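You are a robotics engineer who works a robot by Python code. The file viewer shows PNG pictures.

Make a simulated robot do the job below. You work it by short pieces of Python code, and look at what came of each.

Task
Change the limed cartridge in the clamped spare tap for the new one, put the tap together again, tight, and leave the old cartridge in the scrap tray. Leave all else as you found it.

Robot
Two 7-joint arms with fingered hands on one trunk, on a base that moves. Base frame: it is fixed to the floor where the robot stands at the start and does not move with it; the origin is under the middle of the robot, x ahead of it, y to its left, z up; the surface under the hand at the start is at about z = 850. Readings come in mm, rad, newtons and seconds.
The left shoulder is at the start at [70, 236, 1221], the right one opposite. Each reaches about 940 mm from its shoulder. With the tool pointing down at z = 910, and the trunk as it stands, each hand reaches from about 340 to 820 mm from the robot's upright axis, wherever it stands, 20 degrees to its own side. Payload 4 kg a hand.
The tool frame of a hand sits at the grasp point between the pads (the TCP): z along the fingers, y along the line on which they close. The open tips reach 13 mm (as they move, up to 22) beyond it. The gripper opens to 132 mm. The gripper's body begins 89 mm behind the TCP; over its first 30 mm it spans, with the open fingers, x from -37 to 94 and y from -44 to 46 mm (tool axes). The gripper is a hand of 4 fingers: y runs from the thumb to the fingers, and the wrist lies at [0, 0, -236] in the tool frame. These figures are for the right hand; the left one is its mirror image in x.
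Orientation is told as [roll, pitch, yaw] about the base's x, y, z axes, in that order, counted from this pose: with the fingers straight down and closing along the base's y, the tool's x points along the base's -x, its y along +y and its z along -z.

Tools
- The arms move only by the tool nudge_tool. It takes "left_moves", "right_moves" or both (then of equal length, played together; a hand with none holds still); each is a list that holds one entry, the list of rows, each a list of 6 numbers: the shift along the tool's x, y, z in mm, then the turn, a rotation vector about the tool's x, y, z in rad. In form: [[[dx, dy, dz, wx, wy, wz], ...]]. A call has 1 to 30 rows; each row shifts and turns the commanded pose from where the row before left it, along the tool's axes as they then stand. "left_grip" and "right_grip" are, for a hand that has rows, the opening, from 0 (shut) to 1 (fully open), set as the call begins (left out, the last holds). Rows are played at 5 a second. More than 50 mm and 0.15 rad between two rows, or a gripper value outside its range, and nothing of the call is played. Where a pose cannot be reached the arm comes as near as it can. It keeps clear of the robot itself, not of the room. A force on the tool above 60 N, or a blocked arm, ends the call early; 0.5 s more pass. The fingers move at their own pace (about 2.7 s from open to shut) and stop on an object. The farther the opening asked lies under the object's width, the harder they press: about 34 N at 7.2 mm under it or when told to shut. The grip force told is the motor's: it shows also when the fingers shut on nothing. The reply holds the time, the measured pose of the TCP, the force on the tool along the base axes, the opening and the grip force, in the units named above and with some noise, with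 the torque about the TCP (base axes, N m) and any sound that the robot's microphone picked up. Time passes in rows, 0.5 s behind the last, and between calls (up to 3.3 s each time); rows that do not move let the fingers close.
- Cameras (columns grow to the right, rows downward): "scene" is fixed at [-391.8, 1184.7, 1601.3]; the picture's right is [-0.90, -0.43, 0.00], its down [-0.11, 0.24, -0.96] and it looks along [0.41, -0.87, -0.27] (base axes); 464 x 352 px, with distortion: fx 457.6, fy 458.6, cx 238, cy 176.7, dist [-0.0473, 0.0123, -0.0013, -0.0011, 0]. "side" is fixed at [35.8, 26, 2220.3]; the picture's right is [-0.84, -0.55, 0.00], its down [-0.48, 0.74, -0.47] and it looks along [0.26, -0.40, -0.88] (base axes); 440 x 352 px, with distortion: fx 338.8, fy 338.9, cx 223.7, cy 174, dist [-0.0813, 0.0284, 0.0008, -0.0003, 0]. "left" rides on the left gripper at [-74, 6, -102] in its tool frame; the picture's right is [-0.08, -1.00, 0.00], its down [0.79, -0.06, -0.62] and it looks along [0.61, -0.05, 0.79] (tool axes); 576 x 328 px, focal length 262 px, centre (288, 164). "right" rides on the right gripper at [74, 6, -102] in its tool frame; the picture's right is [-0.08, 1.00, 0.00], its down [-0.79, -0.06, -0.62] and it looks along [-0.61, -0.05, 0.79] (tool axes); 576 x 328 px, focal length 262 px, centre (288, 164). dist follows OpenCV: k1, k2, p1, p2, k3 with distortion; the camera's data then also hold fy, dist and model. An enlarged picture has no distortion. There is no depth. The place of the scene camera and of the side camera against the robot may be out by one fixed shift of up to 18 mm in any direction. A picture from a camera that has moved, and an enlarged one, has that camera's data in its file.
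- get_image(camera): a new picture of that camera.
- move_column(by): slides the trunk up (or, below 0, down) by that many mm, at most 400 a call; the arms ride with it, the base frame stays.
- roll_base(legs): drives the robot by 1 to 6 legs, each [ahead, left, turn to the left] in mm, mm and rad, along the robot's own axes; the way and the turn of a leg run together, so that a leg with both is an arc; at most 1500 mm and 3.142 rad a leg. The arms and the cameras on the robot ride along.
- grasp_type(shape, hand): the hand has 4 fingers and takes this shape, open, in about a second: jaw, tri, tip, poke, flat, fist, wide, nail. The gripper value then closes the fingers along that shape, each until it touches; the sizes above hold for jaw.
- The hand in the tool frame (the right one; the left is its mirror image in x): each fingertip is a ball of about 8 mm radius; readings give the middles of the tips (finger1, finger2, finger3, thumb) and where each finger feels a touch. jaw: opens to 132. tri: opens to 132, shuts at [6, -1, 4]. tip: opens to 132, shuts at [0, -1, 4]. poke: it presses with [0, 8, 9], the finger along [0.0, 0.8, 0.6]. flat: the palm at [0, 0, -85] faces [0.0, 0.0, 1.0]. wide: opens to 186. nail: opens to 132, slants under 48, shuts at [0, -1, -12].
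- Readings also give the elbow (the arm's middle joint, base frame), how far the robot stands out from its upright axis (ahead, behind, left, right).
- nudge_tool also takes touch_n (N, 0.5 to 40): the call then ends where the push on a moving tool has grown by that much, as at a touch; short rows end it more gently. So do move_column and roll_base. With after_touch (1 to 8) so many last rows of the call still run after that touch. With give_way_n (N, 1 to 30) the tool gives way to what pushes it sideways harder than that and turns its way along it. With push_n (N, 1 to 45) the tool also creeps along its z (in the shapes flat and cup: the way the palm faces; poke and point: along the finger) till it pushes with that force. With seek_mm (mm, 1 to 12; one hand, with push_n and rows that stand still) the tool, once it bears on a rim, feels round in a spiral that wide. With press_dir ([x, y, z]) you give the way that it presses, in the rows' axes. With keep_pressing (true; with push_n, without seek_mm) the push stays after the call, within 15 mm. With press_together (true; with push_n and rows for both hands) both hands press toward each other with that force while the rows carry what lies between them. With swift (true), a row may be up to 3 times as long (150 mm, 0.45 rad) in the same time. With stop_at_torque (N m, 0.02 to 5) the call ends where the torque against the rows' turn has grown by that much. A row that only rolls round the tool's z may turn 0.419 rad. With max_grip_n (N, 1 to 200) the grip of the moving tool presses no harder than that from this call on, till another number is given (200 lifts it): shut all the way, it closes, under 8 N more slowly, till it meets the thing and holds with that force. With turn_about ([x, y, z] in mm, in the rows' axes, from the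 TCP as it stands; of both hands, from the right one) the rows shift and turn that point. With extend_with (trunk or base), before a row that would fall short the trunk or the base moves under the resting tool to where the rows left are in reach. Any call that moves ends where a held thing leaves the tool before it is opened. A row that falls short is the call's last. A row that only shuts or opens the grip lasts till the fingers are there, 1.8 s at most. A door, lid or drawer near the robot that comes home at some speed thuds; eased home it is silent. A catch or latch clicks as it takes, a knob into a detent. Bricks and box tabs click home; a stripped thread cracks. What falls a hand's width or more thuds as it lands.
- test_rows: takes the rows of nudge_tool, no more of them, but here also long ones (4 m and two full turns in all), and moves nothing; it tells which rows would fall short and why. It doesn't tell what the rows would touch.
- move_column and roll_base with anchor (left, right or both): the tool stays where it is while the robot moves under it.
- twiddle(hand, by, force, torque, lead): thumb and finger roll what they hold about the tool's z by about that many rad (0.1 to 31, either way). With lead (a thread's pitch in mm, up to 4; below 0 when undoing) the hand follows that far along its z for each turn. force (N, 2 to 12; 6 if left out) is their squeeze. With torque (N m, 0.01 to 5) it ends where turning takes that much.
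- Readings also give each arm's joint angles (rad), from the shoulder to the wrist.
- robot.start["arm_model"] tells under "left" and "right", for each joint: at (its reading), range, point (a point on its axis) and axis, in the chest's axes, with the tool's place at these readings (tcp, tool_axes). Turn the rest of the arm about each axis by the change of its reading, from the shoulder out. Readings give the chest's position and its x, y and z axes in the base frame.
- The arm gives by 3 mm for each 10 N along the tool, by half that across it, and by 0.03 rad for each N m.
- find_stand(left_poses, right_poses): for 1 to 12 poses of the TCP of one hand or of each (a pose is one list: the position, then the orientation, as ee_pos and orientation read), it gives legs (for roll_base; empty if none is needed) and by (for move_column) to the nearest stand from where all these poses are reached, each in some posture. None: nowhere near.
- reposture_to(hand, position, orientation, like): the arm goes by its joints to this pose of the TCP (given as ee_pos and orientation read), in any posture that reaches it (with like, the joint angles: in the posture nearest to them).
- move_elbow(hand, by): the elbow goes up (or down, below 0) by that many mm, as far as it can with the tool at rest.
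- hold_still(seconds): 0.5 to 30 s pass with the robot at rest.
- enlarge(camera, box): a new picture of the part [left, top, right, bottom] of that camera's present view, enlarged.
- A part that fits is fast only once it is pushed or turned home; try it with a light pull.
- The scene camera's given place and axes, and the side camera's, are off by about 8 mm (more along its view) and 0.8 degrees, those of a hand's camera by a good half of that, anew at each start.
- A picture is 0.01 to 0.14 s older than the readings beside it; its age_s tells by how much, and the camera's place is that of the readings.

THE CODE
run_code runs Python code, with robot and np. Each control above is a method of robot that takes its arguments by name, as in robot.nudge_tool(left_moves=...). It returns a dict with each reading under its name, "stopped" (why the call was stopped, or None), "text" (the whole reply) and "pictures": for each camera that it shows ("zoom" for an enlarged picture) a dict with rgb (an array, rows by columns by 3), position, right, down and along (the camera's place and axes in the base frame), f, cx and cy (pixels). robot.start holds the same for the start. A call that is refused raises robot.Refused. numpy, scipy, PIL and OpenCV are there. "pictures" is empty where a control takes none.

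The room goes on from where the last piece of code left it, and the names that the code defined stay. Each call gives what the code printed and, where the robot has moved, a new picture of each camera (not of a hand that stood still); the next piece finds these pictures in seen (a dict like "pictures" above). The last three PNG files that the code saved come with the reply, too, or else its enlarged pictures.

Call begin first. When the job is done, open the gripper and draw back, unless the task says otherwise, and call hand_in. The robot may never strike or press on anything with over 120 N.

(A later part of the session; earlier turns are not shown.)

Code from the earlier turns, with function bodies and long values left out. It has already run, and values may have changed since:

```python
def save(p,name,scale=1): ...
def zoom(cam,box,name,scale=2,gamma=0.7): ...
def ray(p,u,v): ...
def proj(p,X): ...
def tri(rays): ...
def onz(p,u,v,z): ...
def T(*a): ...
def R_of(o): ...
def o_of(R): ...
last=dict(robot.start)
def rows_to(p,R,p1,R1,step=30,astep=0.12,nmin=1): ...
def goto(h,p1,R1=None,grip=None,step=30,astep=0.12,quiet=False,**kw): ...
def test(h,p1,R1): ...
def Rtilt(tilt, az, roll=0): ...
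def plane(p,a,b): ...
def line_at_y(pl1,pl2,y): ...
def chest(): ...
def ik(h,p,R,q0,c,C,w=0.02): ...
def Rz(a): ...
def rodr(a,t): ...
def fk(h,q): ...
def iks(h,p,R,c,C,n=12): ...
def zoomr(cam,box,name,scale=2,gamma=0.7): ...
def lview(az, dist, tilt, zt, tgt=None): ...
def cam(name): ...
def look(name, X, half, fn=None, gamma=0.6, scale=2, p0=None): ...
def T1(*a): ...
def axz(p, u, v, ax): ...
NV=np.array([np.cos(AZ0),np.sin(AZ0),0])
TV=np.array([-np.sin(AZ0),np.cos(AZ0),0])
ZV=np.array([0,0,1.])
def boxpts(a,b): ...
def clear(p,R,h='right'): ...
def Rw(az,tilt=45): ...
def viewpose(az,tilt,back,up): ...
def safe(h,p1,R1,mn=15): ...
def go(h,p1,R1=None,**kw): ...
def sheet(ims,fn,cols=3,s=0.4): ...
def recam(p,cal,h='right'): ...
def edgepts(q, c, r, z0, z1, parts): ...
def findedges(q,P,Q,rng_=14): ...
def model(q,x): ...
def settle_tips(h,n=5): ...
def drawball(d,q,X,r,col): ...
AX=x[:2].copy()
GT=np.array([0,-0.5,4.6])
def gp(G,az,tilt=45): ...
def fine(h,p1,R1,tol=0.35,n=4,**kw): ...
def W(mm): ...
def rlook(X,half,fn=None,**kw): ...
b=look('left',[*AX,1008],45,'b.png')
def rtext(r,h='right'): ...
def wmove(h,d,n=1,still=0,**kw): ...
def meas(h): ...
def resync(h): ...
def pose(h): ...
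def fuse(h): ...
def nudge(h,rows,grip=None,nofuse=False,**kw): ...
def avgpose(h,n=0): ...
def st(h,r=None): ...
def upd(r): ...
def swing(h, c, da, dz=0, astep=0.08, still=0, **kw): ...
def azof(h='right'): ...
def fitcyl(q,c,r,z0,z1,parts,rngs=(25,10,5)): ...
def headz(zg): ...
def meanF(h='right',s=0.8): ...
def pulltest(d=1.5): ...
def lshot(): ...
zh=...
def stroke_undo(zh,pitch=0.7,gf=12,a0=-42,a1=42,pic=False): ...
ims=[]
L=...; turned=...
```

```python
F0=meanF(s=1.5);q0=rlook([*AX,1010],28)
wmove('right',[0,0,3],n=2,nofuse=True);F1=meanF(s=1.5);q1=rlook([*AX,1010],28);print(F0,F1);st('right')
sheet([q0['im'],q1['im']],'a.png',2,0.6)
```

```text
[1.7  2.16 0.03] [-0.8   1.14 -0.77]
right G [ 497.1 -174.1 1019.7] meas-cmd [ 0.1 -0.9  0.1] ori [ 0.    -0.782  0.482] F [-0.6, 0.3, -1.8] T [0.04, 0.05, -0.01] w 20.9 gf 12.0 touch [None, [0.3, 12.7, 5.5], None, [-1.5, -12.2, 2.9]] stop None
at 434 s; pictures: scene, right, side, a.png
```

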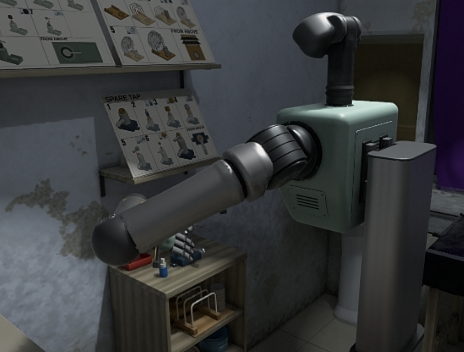

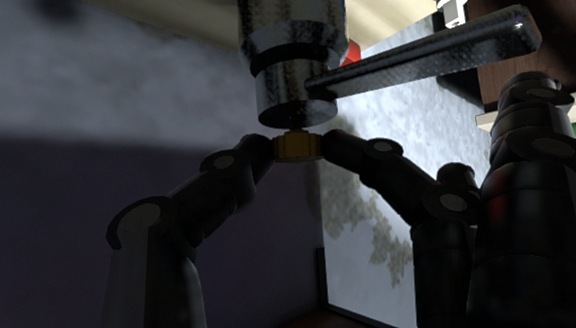

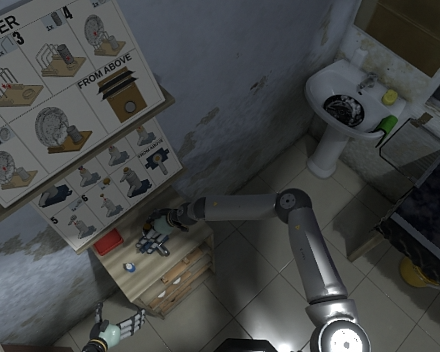

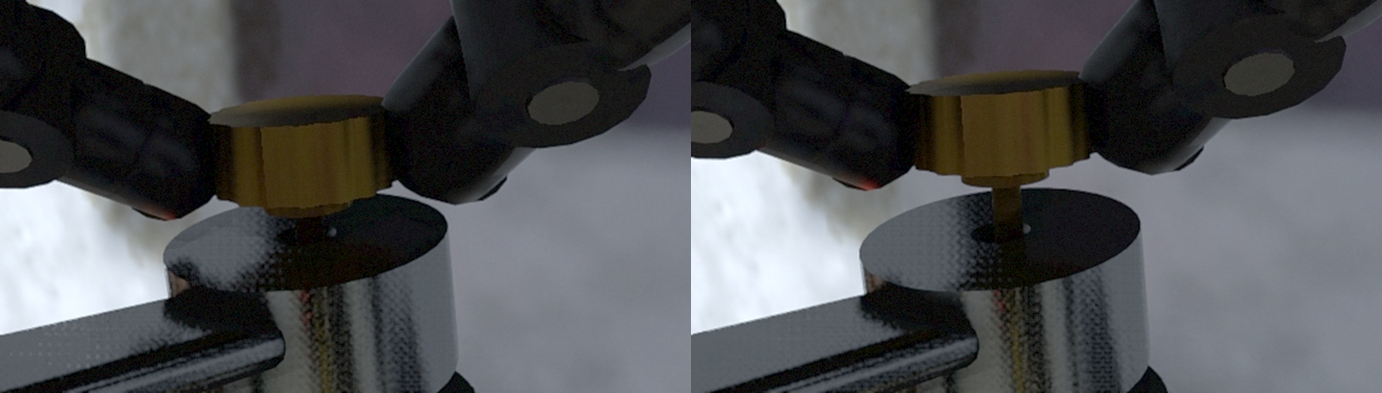

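```python
SCREW_FREE_G=(pose('right')[0]+pose('right')[1]@GT)-[0,0,3]
wmove('right',[0,0,-3],n=2,nofuse=True);print(meanF())
nudge('right',[[0]*6]*3,grip=W(36))
q=rlook([*AX,1008],30,'a.png')
wmove('right',[0,0,22],n=2)
def ST(s,t,z): return NV*s+TV*t+ZV*z
def toST(P): return np.array([P@NV,P@TV,P[2]]).round(1)
print(toST(np.array([*AX,0])))
go('right',*gp(ST(440,-150,1030),30,35))
go('right',*gp(ST(400,-170,990),10,15))
TB1=rlook(ST(520,-150,850),175,'b.png')
```

```text
[-0.73  0.66 -0.91]
[524.8 -45.3   0. ]
right G [ 389.  -254.3 1030.3] meas-cmd [-0.6 -0.4  0.4] ori [ 0.002 -0.616  0.276] F [0.1, 0.6, 0.7] T [-0.05, -0.05, 0.01] w 36.8 gf 0.0 touch None stop None
right G [ 345.3 -263.2  989.4] meas-cmd [-0.6  0.6 -1. ] ori [-0.002 -0.264 -0.077] F [-0.2, 0.8, -0.4] T [0.02, 0.01, -0.01] w 36.8 gf 0.0 touch None stop None
at 442 s; pictures: scene, right, side, a.png, b.png
```

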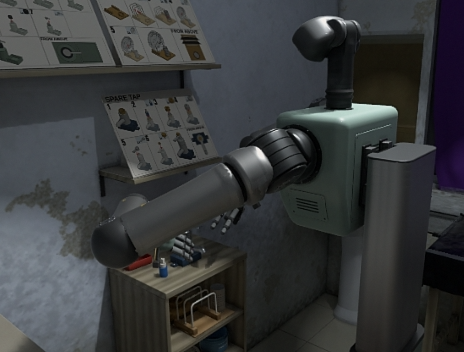

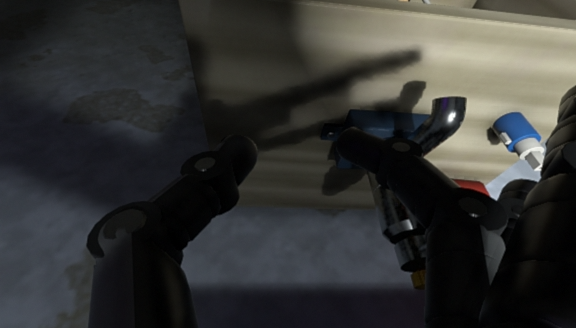

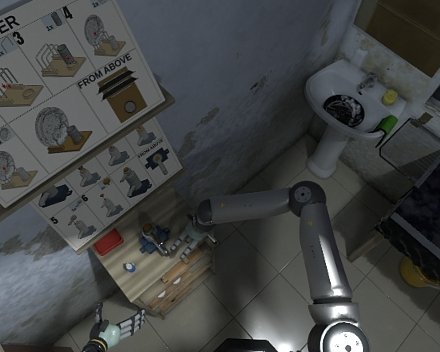

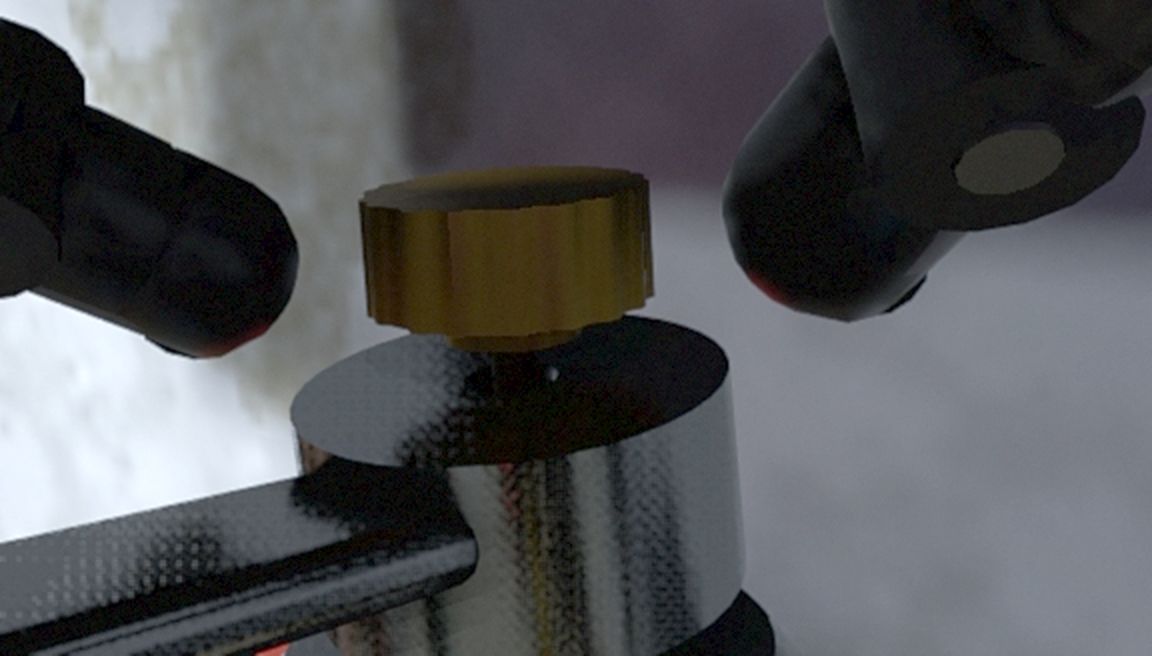

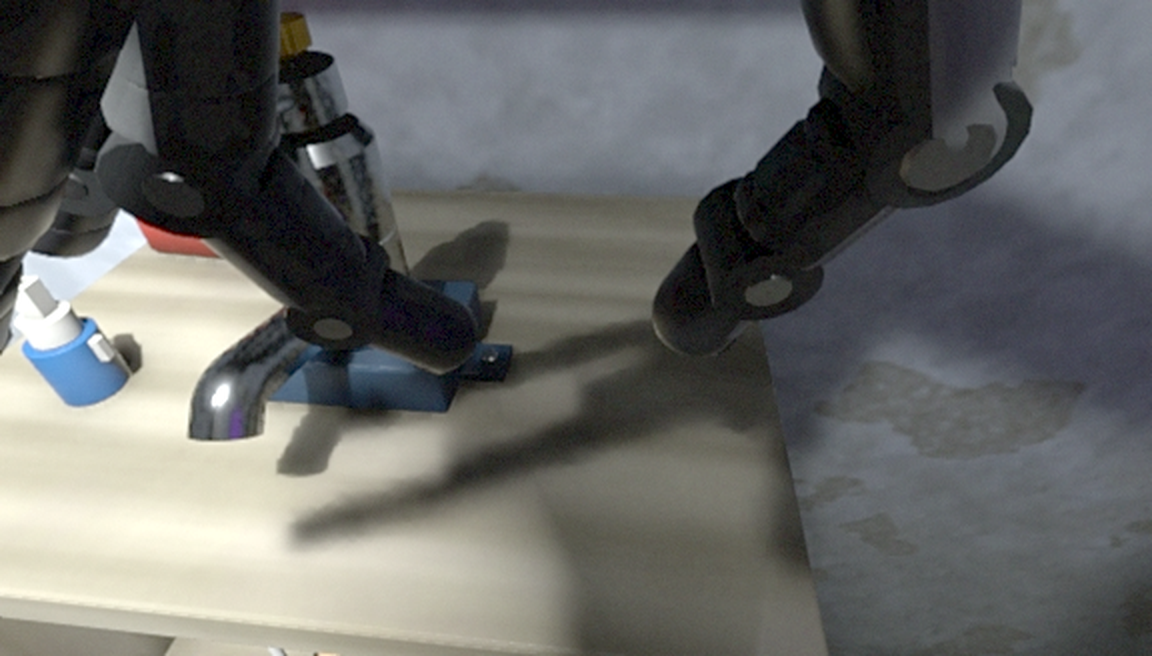

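```python
nudge('right',[[0]*6]*2,grip=W(110))
go('right',*gp(ST(380,-60,1040),-10,15))
TB2=rlook(ST(500,-40,860),150,'a.png')
for uv in[(0,596),(500,636),(765,325),(828,655),(447,412),(505,382)]:print(uv,toST(onz(TB1,*uv,850)))
```

```text
right G [ 353.7 -151.7 1039.4] meas-cmd [ 0.5  0.4 -0.9] ori [ 0.    -0.263 -0.422] F [0.2, 0.4, -0.2] T [0.0, 0.05, 0.04] w 109.6 gf 0.0 touch None stop None
(0, 596) [385.1  46.4 850. ]
(500, 636) [ 391.2 -143.1  850. ]
(765, 325) [ 570.  -257.4  850. ]
(828, 655) [ 397.1 -255.8  850. ]
(447, 412) [488.7 -94.1 850. ]
(505, 382) [ 511.3 -118.1  850. ]
at 446 s; pictures: scene, right, side, a.png
```

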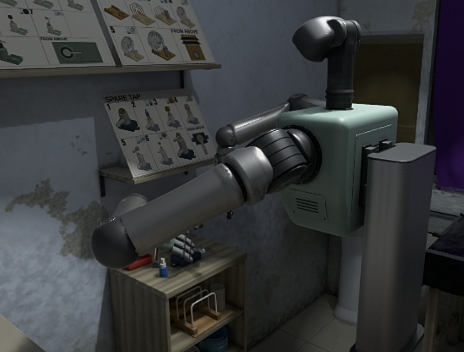

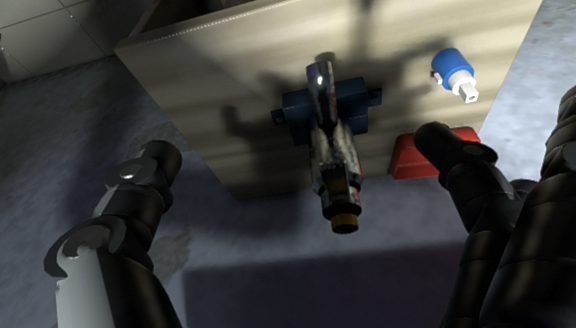

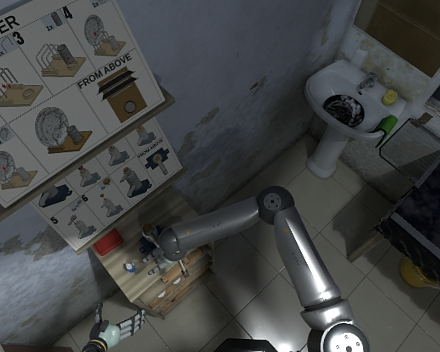

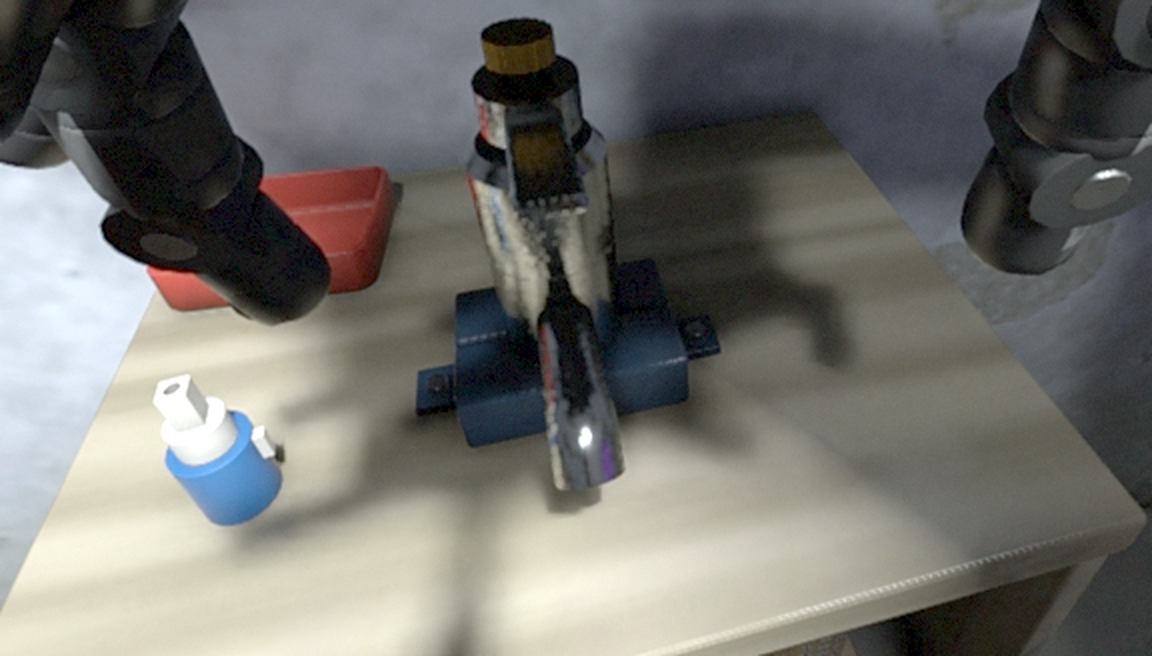

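```python
X,e=T1((TB1,447,412),(TB2,687,401));print('clamp foot',toST(X),e)
X,e=T1((TB1,492,356),(TB2,697,329));print('bolt',toST(X),e)
for uv in[(1146,517),(700,645),(815,110),(0,612),(150,300),(472,445),(230,525)]:print(uv,toST(onz(TB2,*uv,850)))
for uv in[(385,168),(262,177),(375,255),(150,268)]:print('tray',uv,toST(onz(TB2,*uv,882)))
print('cart top',toST(onz(TB2,172,388,922)))
nudge('right',[[0]*6]*2,grip=W(56))
go('right',*gp([*AX,1045],0,45))
HUBC=AX-NV[:2]*1.0
go('right',*gp([*HUBC,997],0,45),step=8,touch_n=5)
go('right',*gp([*HUBC,997],0,45))
q=rlook([*AX,1000],40,'a.png');L=look('left',[*AX,1000],50,'b.png')
```

```text
clamp foot [488.3 -94.2 850.1] [0.2 0.2]
bolt [ 524.6 -108.8  855.5] [0.4 0.4]
(1146, 517) [ 389.9 -255.9  850. ]
(700, 645) [387.5 -72.8 850. ]
(815, 110) [ 723.8 -255.   850. ]
(0, 612) [458.8 170.8 850. ]
(150, 300) [623.5 171.1 850. ]
(472, 445) [488.4   2.8 850. ]
(230, 525) [474.4  97.3 850. ]
tray (385, 168) [673.  45. 882.]
tray (262, 177) [681.7 115.3 882. ]
tray (375, 255) [591.1  43.8 882. ]
tray (150, 268) [609.1 153.4 882. ]
cart top [483.8  92.  922. ]
right G [ 497.  -173.2 1045. ] meas-cmd [-0.4  0.5 -0. ] ori [-0.007 -0.782 -0.249] F [-0.3, -0.1, 0.2] T [-0.02, -0.02, -0.03] w 55.6 gf 0.1 touch None stop None
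right G [ 496.6 -173.4  997. ] meas-cmd [ 0.5 -0.3 -0.1] ori [-0.001 -0.788 -0.245] F [0.0, -0.1, 0.5] T [0.0, 0.01, -0.01] w 55.6 gf 0.1 touch None stop None
right G [ 496.5 -173.3  997.1] meas-cmd [ 0.4 -0.2  0.3] ori [ 0.001 -0.788 -0.245] F [0.0, -0.6, 1.2] T [0.01, 0.01, -0.02] w 55.6 gf 0.1 touch None stop None
at 452 s; pictures: scene, right, side, a.png, b.png
```

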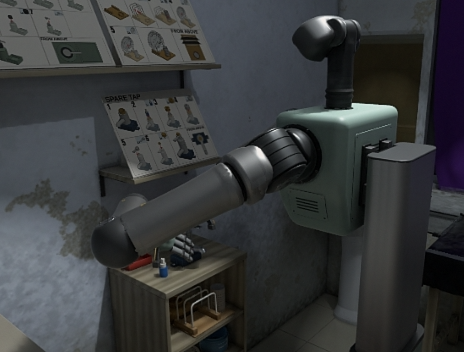

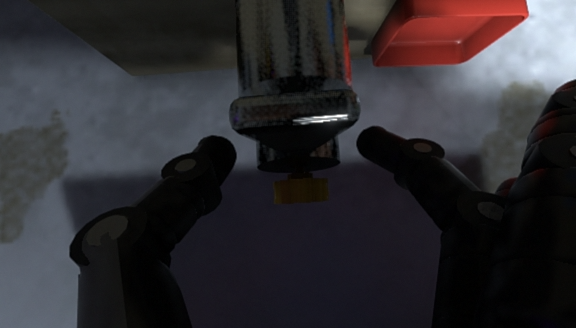

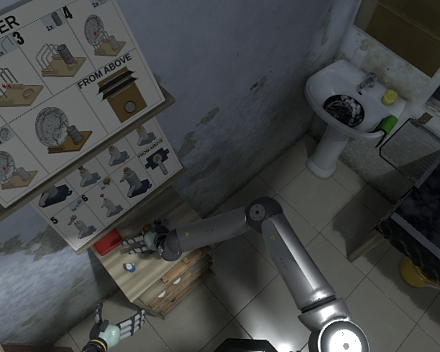

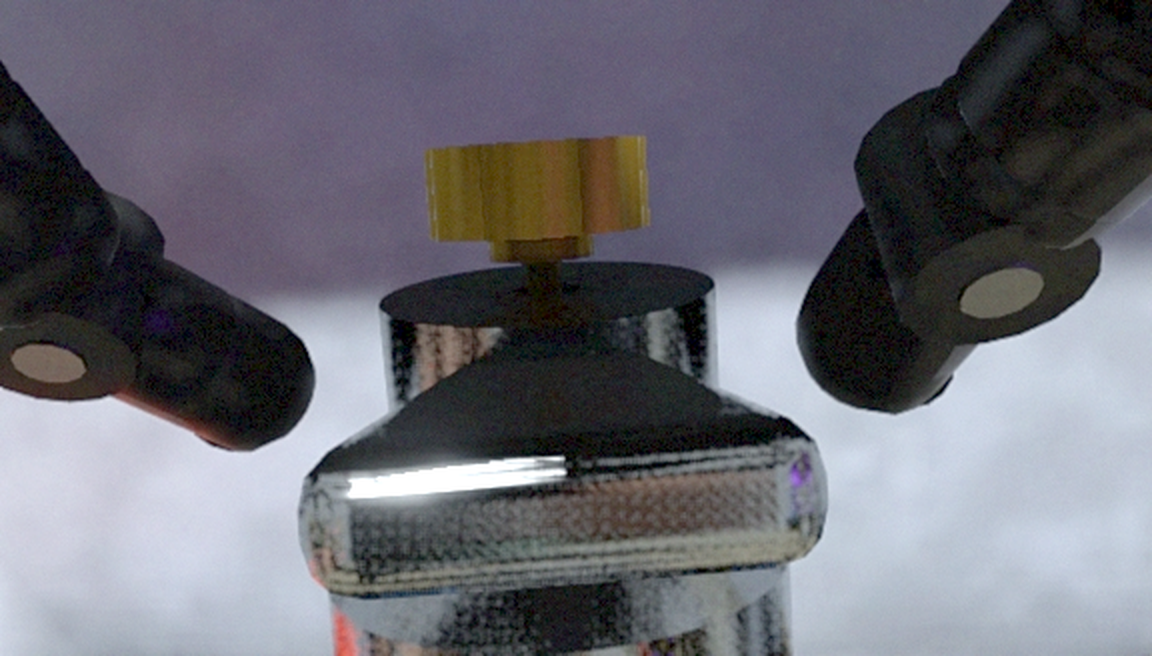

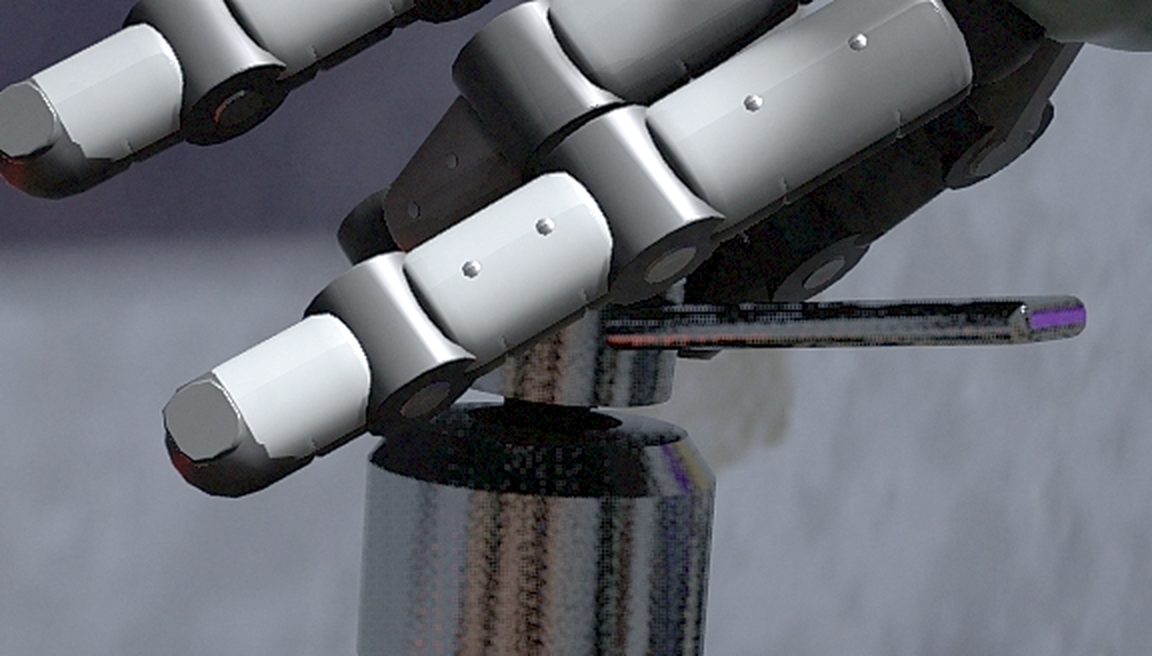

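```python
r=nudge('right',[[0]*6]*6,grip=W(26),max_grip_n=22);st('right');print(meanF())
go('right',*gp([*(AX-NV[:2]*0.3),997.3],0,41),astep=0.03,nofuse=True);print(meanF())
ims=[]
for i in range(3):
    r=wmove('right',[0,0,3],n=2,touch_n=7,nofuse=True);print(meanF(),r['stopped'],r['right_ft_torque'],r['right_width'])
    if r['stopped']:break
q=rlook([*AX,1000],40,'a.png');L=look('left',[*AX,1000],50,'b.png')
```

```text
right G [ 496.7 -173.6  997. ] meas-cmd [ 0.7 -0.9 -0.4] ori [ 0.003 -0.789 -0.245] F [2.8, -0.2, 0.7] T [0.01, 0.01, -0.01] w 33.4 gf 21.6 touch [None, [1.3, 18.3, 2.8], None, [0.4, -19.4, 3.4]] stop None
[ 2.67 -0.05  0.12]
right G [ 497.  -173.4  997.3] meas-cmd [ 1.6 -0.5 -0.2] ori [ 0.004 -0.714 -0.256] F [2.4, -0.9, 0.5] T [0.0, 0.0, -0.06] w 33.3 gf 22.5 touch [None, [1.1, 18.8, 2.8], None, [-0.2, -19.4, 3.2]] stop None
[ 2.76 -0.59 -0.02]
[ 2.05 -0.93 -1.53] None [0.02, 0.01, 0.0] 33.3
[ 1.46 -0.18 -1.59] None [-0.04, -0.03, 0.01] 33.3
[ 2.11 -0.63 -1.76] None [0.0, -0.02, -0.01] 33.3
at 462 s; pictures: scene, right, side, a.png, b.png
```

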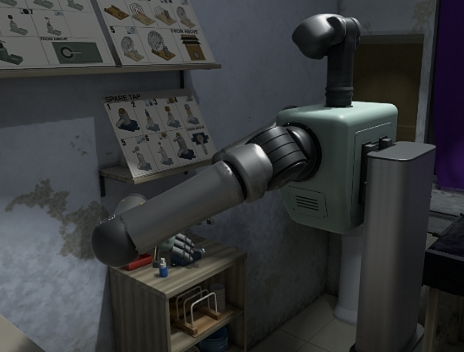

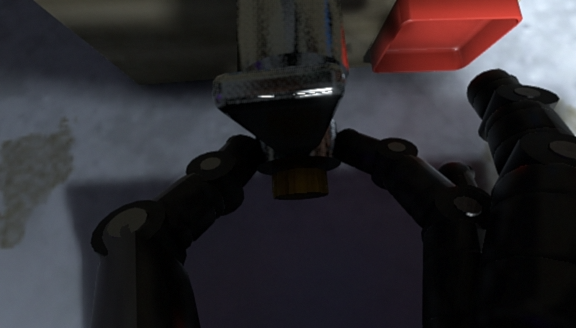

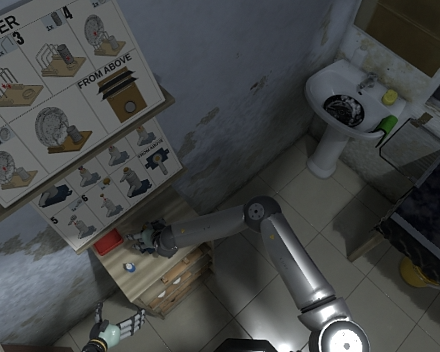

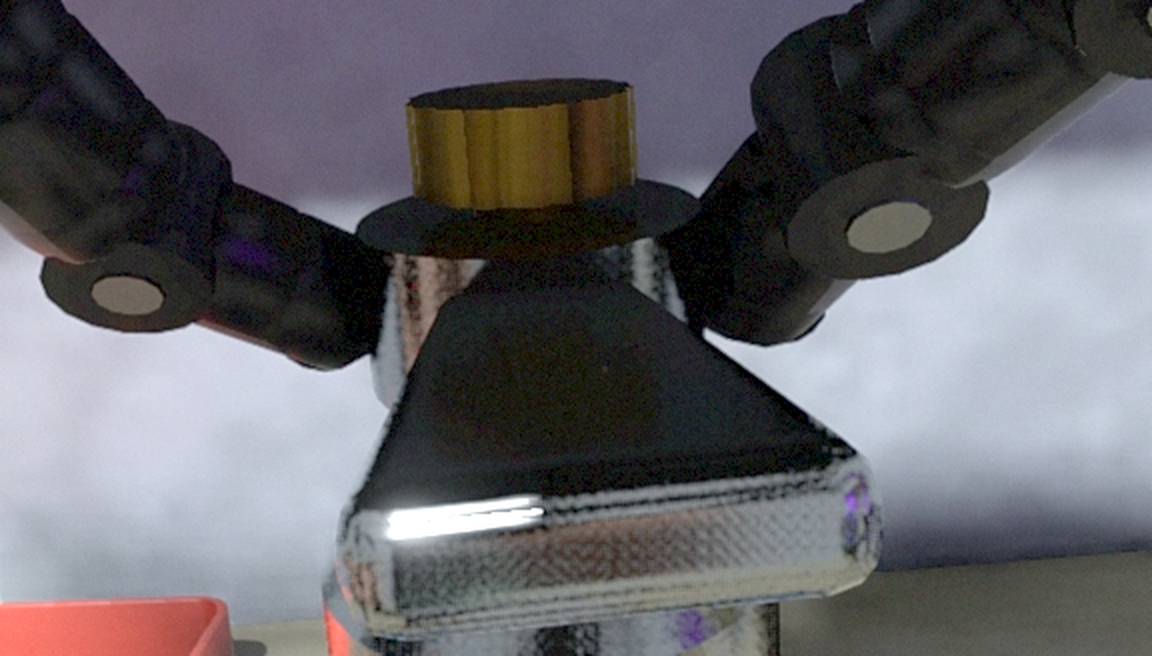

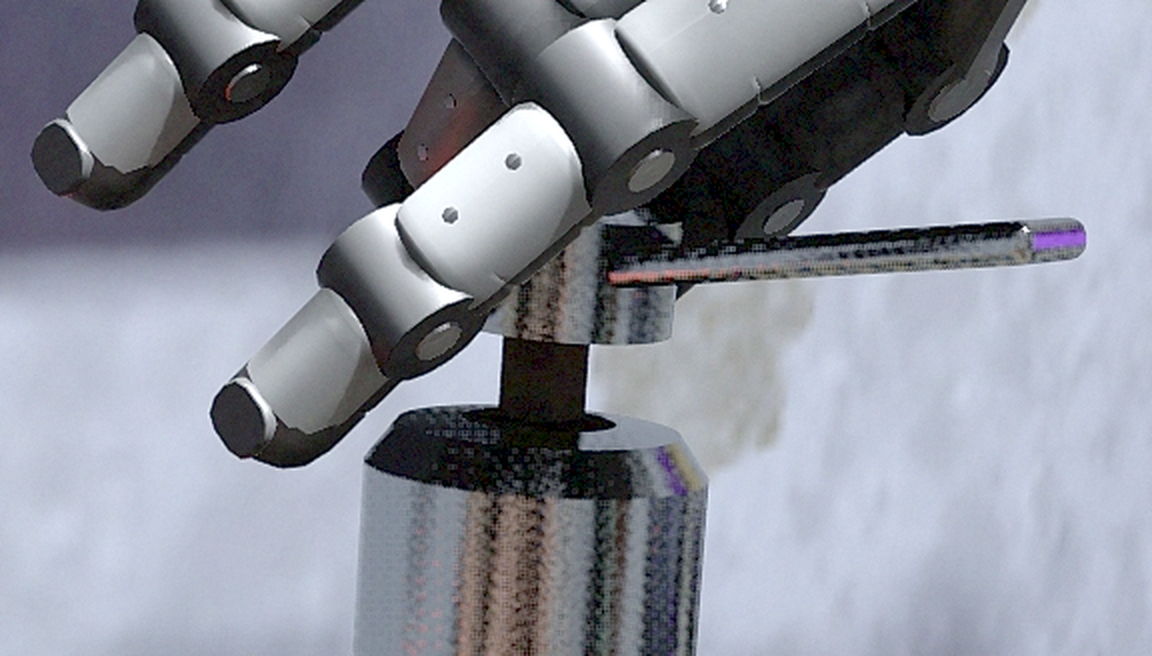

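```python
r=wmove('right',[0,0,16],n=6,touch_n=7,nofuse=True);print(meanF(),r['stopped']);st('right')
L=look('left',[*AX,1000],50,'a.png')
LEVP=ST(428,-160,0)
go('right',*gp(ST(480,-110,1022),20,41),step=12,astep=0.06)
go('right',*gp(LEVP+ZV*990,45,41),step=12,astep=0.06)
go('right',*gp(LEVP+ZV*900,45,41),step=12,astep=0.06)
print(last['right_joint angles'],last['right_fingertips'])
P,R=pose('right');print([toST(P+R@np.array(t)) for t in last['right_fingertips']])
L=look('left',LEVP+ZV*890,70,'b.png')
```

```text
[-0.17  0.02 -1.28] None
right G [ 497.  -173.4 1022.3] meas-cmd [0.5 0.8 0.6] ori [ 0.004 -0.715 -0.257] F [0.2, 0.1, -1.1] T [0.01, -0.01, -0.02] w 33.4 gf 22.1 touch [None, [1.3, 19.7, 2.9], None, [0.5, -18.9, 3.3]] stop None
right G [ 437.8 -225.1 1022.6] meas-cmd [-0.3  0.2  1.1] ori [ 0.001 -0.711  0.094] F [0.7, -0.3, -1.9] T [-0.01, 0.01, -0.01] w 33.3 gf 22.1 touch [None, [1.1, 18.9, 4.5], None, [-0.1, -18.0, 2.7]] stop None
right G [ 374.8 -261.4  990.1] meas-cmd [-0.7 -1.1  0.2] ori [ 0.003 -0.719  0.534] F [0.3, -0.1, -0.7] T [0.01, 0.01, 0.02] w 33.0 gf 21.8 touch [None, [1.0, 18.7, 4.7], None, [0.0, -18.6, 3.3]] stop None
right G [ 375.3 -260.8  900.2] meas-cmd [ 0.2 -0.1  0.5] ori [ 0.003 -0.716  0.532] F [0.1, 0.5, -1.5] T [0.0, -0.02, -0.02] w 33.0 gf 22.0 touch [None, [1.2, 18.8, 4.1], None, [-0.6, -18.7, 3.7]] stop None
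[1.375, 0.85, -2.187, 1.454, -0.089, 0.068, -0.152] [[23.0, 78.1, 2.8], [0.7, 23.4, 5.1], [-22.9, 77.9, 3.3], [-0.1, -25.3, 2.9]]
[array([ 359.4, -117.5,  886.5]), array([ 411. , -143.3,  899.4]), array([384.3, -93. , 916.3]), array([ 444.9, -178.3,  901.6])]
at 471 s; pictures: scene, right, side, a.png, b.png
```

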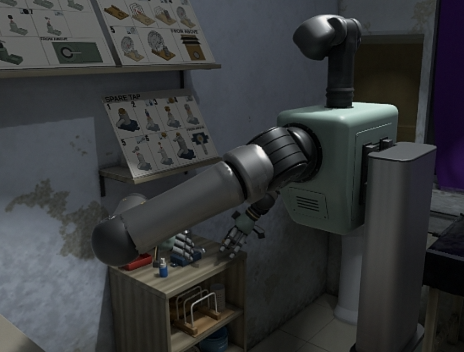

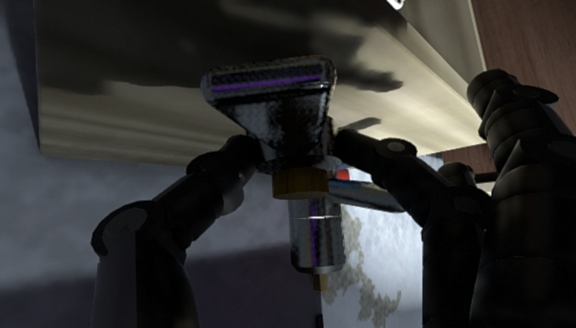

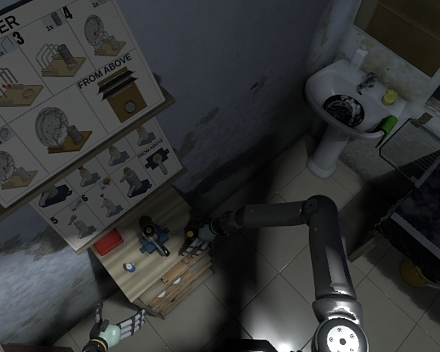

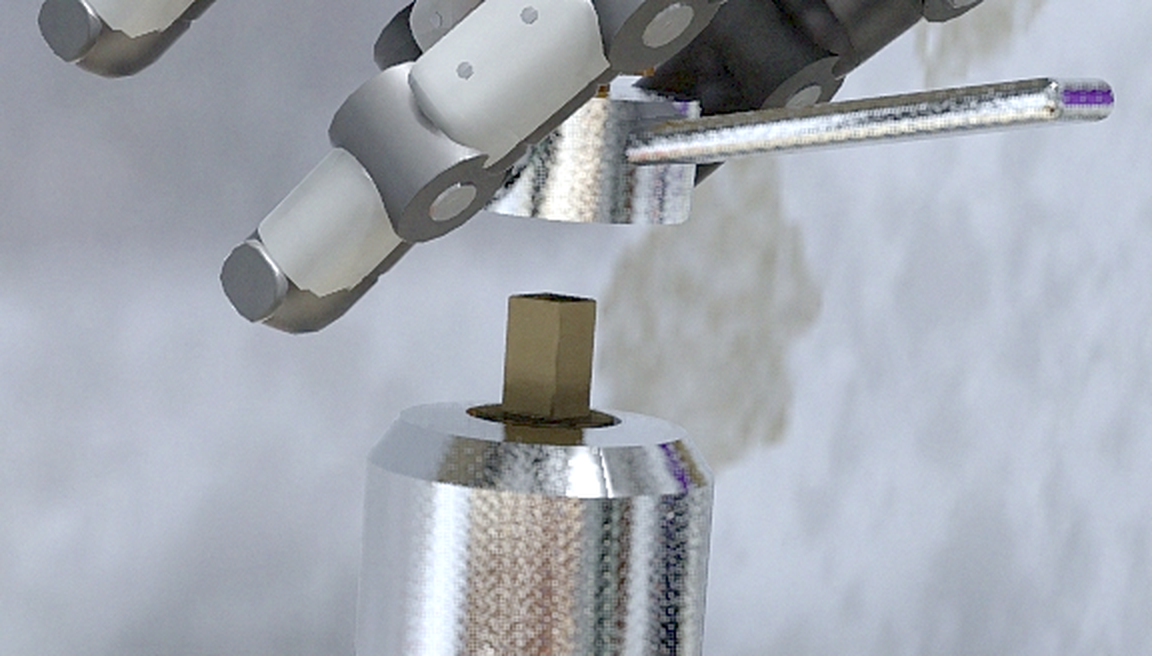

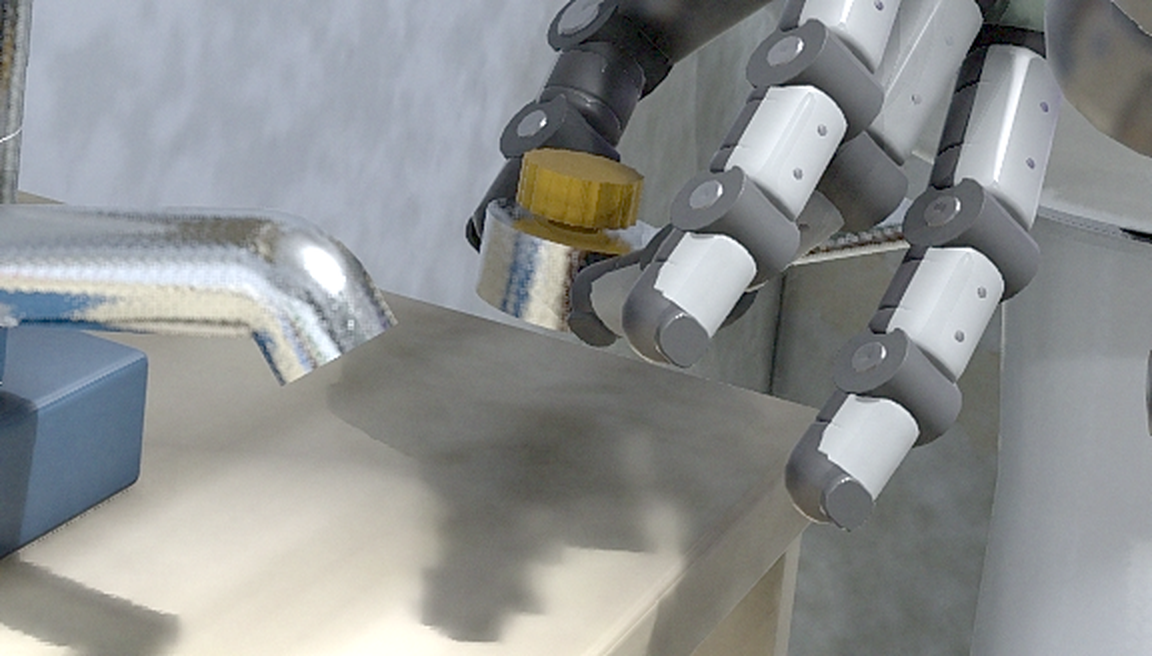

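```python
go('right',*gp(LEVP+ZV*872,45,39),step=10,touch_n=3)
r=wmove('right',[0,0,-14],n=14,touch_n=2.5);st('right')
L=look('left',LEVP+ZV*865,50,'a.png');q=rlook(LEVP+ZV*865,40,'b.png')
```

```text
right G [ 375.3 -260.5  871.8] meas-cmd [ 0.3  0.7 -0.5] ori [ 0.005 -0.682  0.535] F [-0.1, 0.1, -2.7] T [0.03, 0.0, 0.0] w 33.0 gf 22.1 touch [None, [1.3, 18.8, 3.9], None, [0.5, -18.9, 2.3]] stop None
right G [ 375.9 -258.9  861.1] meas-cmd [0. 0. 0.] ori [ 0.004 -0.682  0.535] F [0.2, -0.7, -0.5] T [-0.05, -0.04, -0.04] w 33.1 gf 22.3 touch [None, [0.8, 19.4, 4.2], None, [1.5, -18.5, 2.6]] stop stopped in row 13 (right hand): the force on the tool changed by as much as was asked; the commanded pose now lies on the row's line, as far along as the tool got
at 475 s; pictures: scene, right, side, a.png, b.png
```

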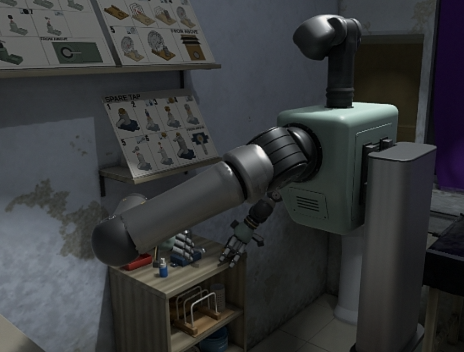

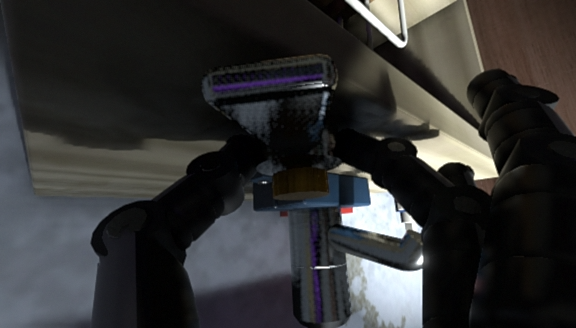

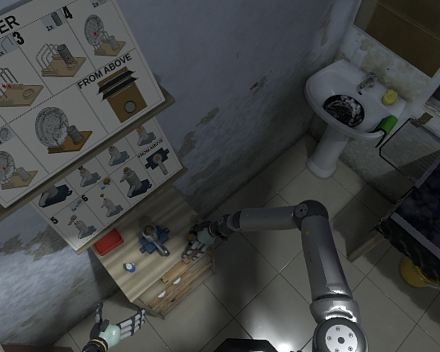

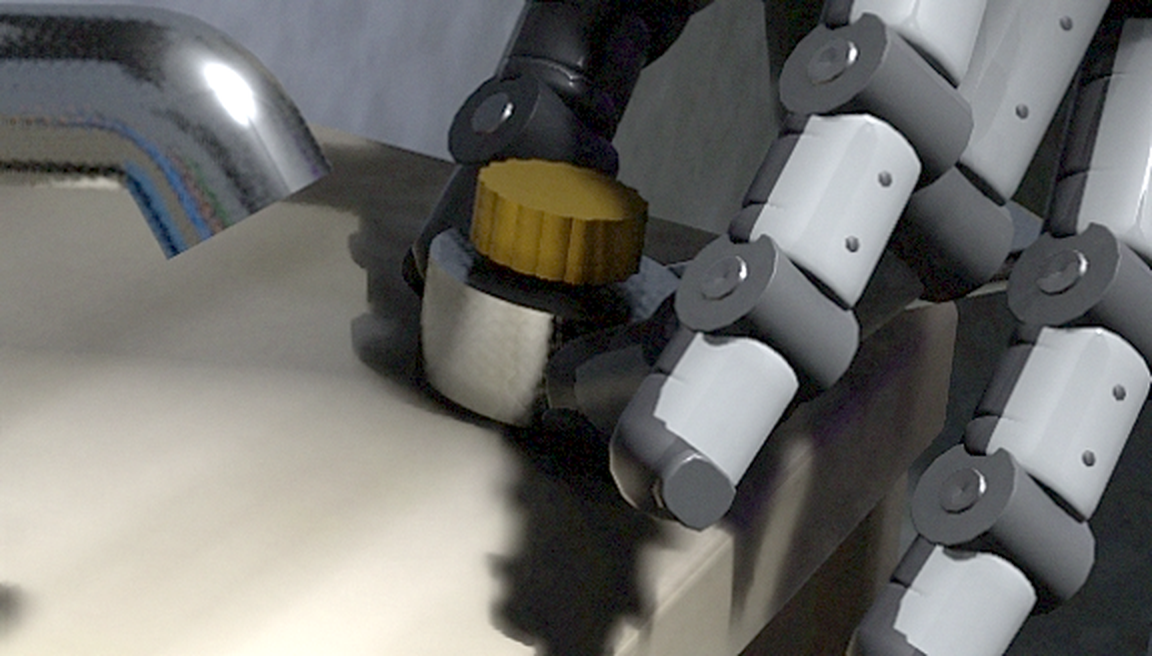

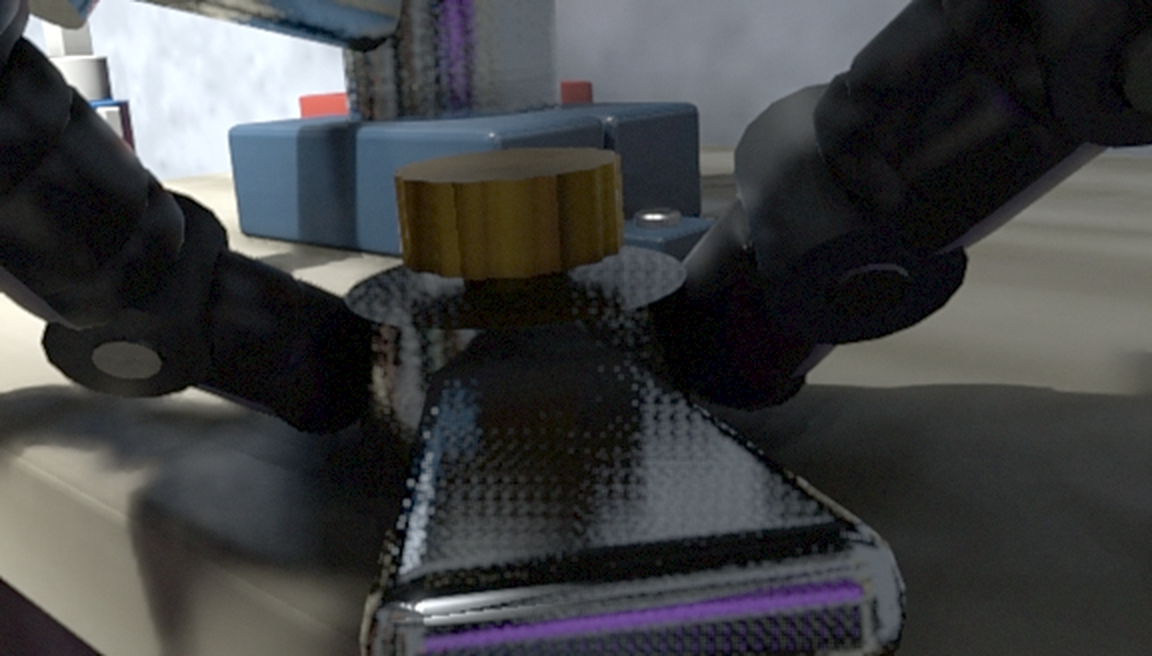

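```python
wmove('right',[0,0,-0.7],nofuse=True)
nudge('right',[[0]*6]*2,grip=W(39));nudge('right',[[0]*6]*3,grip=W(52))
q=rlook(LEVP+ZV*865,40,'a.png');LEV_G=pose('right')[0]+pose('right')[1]@GT;st('right')
wmove('right',[0,0,50],n=4,touch_n=4)
L=look('left',LEVP+ZV*865,50,'b.png')
```

```text
right G [ 375.9 -258.9  860.4] meas-cmd [-0.1 -0.1  0.6] ori [ 0.005 -0.682  0.535] F [-0.8, -0.2, 0.0] T [0.0, -0.01, -0.03] w 53.5 gf 0.0 touch None stop None
at 480 s; pictures: scene, right, side, a.png, b.png
```

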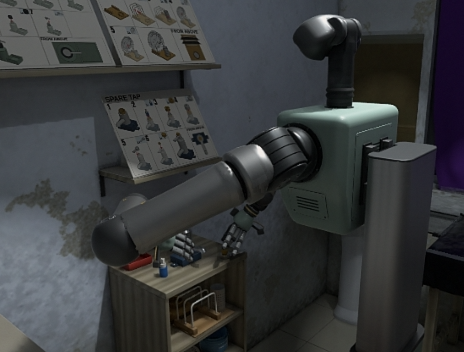

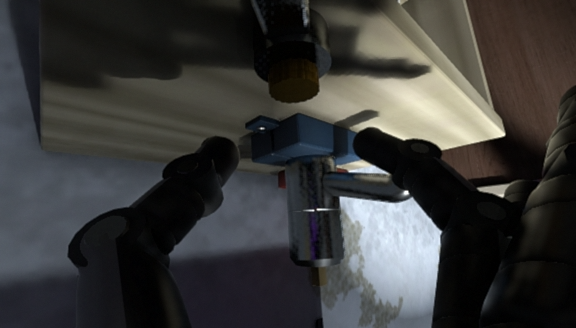

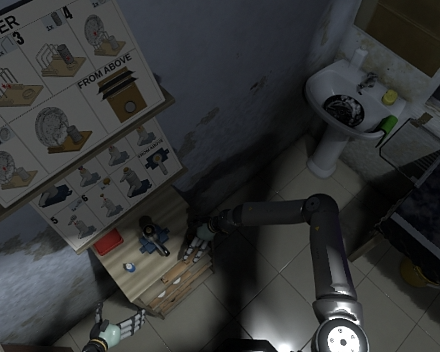

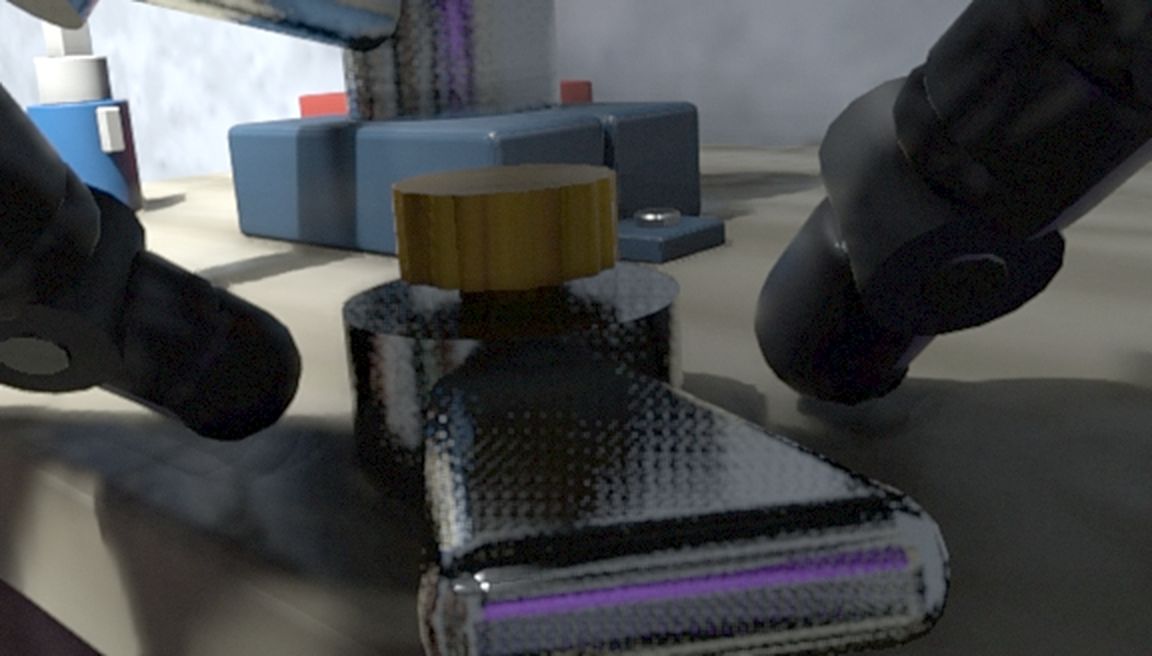

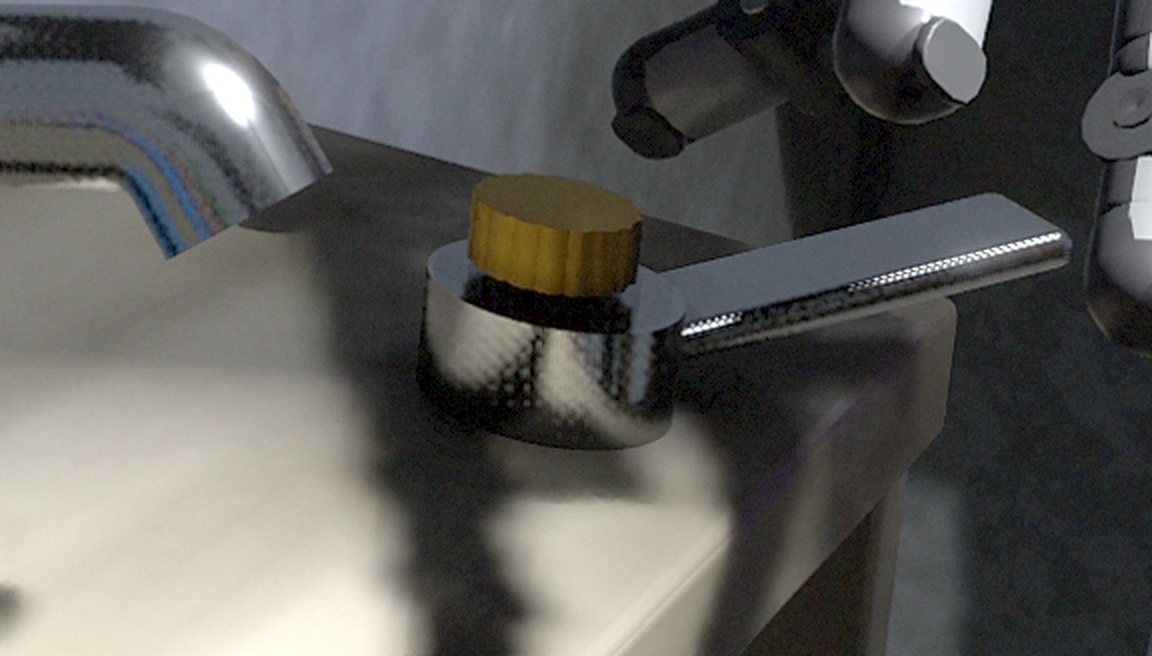

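```python
go('right',*gp(ST(440,-150,1020),30,40),grip=W(72),quiet=True)
SV=[]
for az in(30,-30,0):
    go('right',*gp(np.array([*AX,1035])-20*NV,az,40),quiet=True)
    SV.append(rlook([*AX,985],35))
SV[0]['im'].save('a.png');SV[1]['im'].save('b.png');SV[2]['im'].save('c.png')
```

```text
at 487 s; pictures: scene, right, side, a.png, b.png, c.png
```

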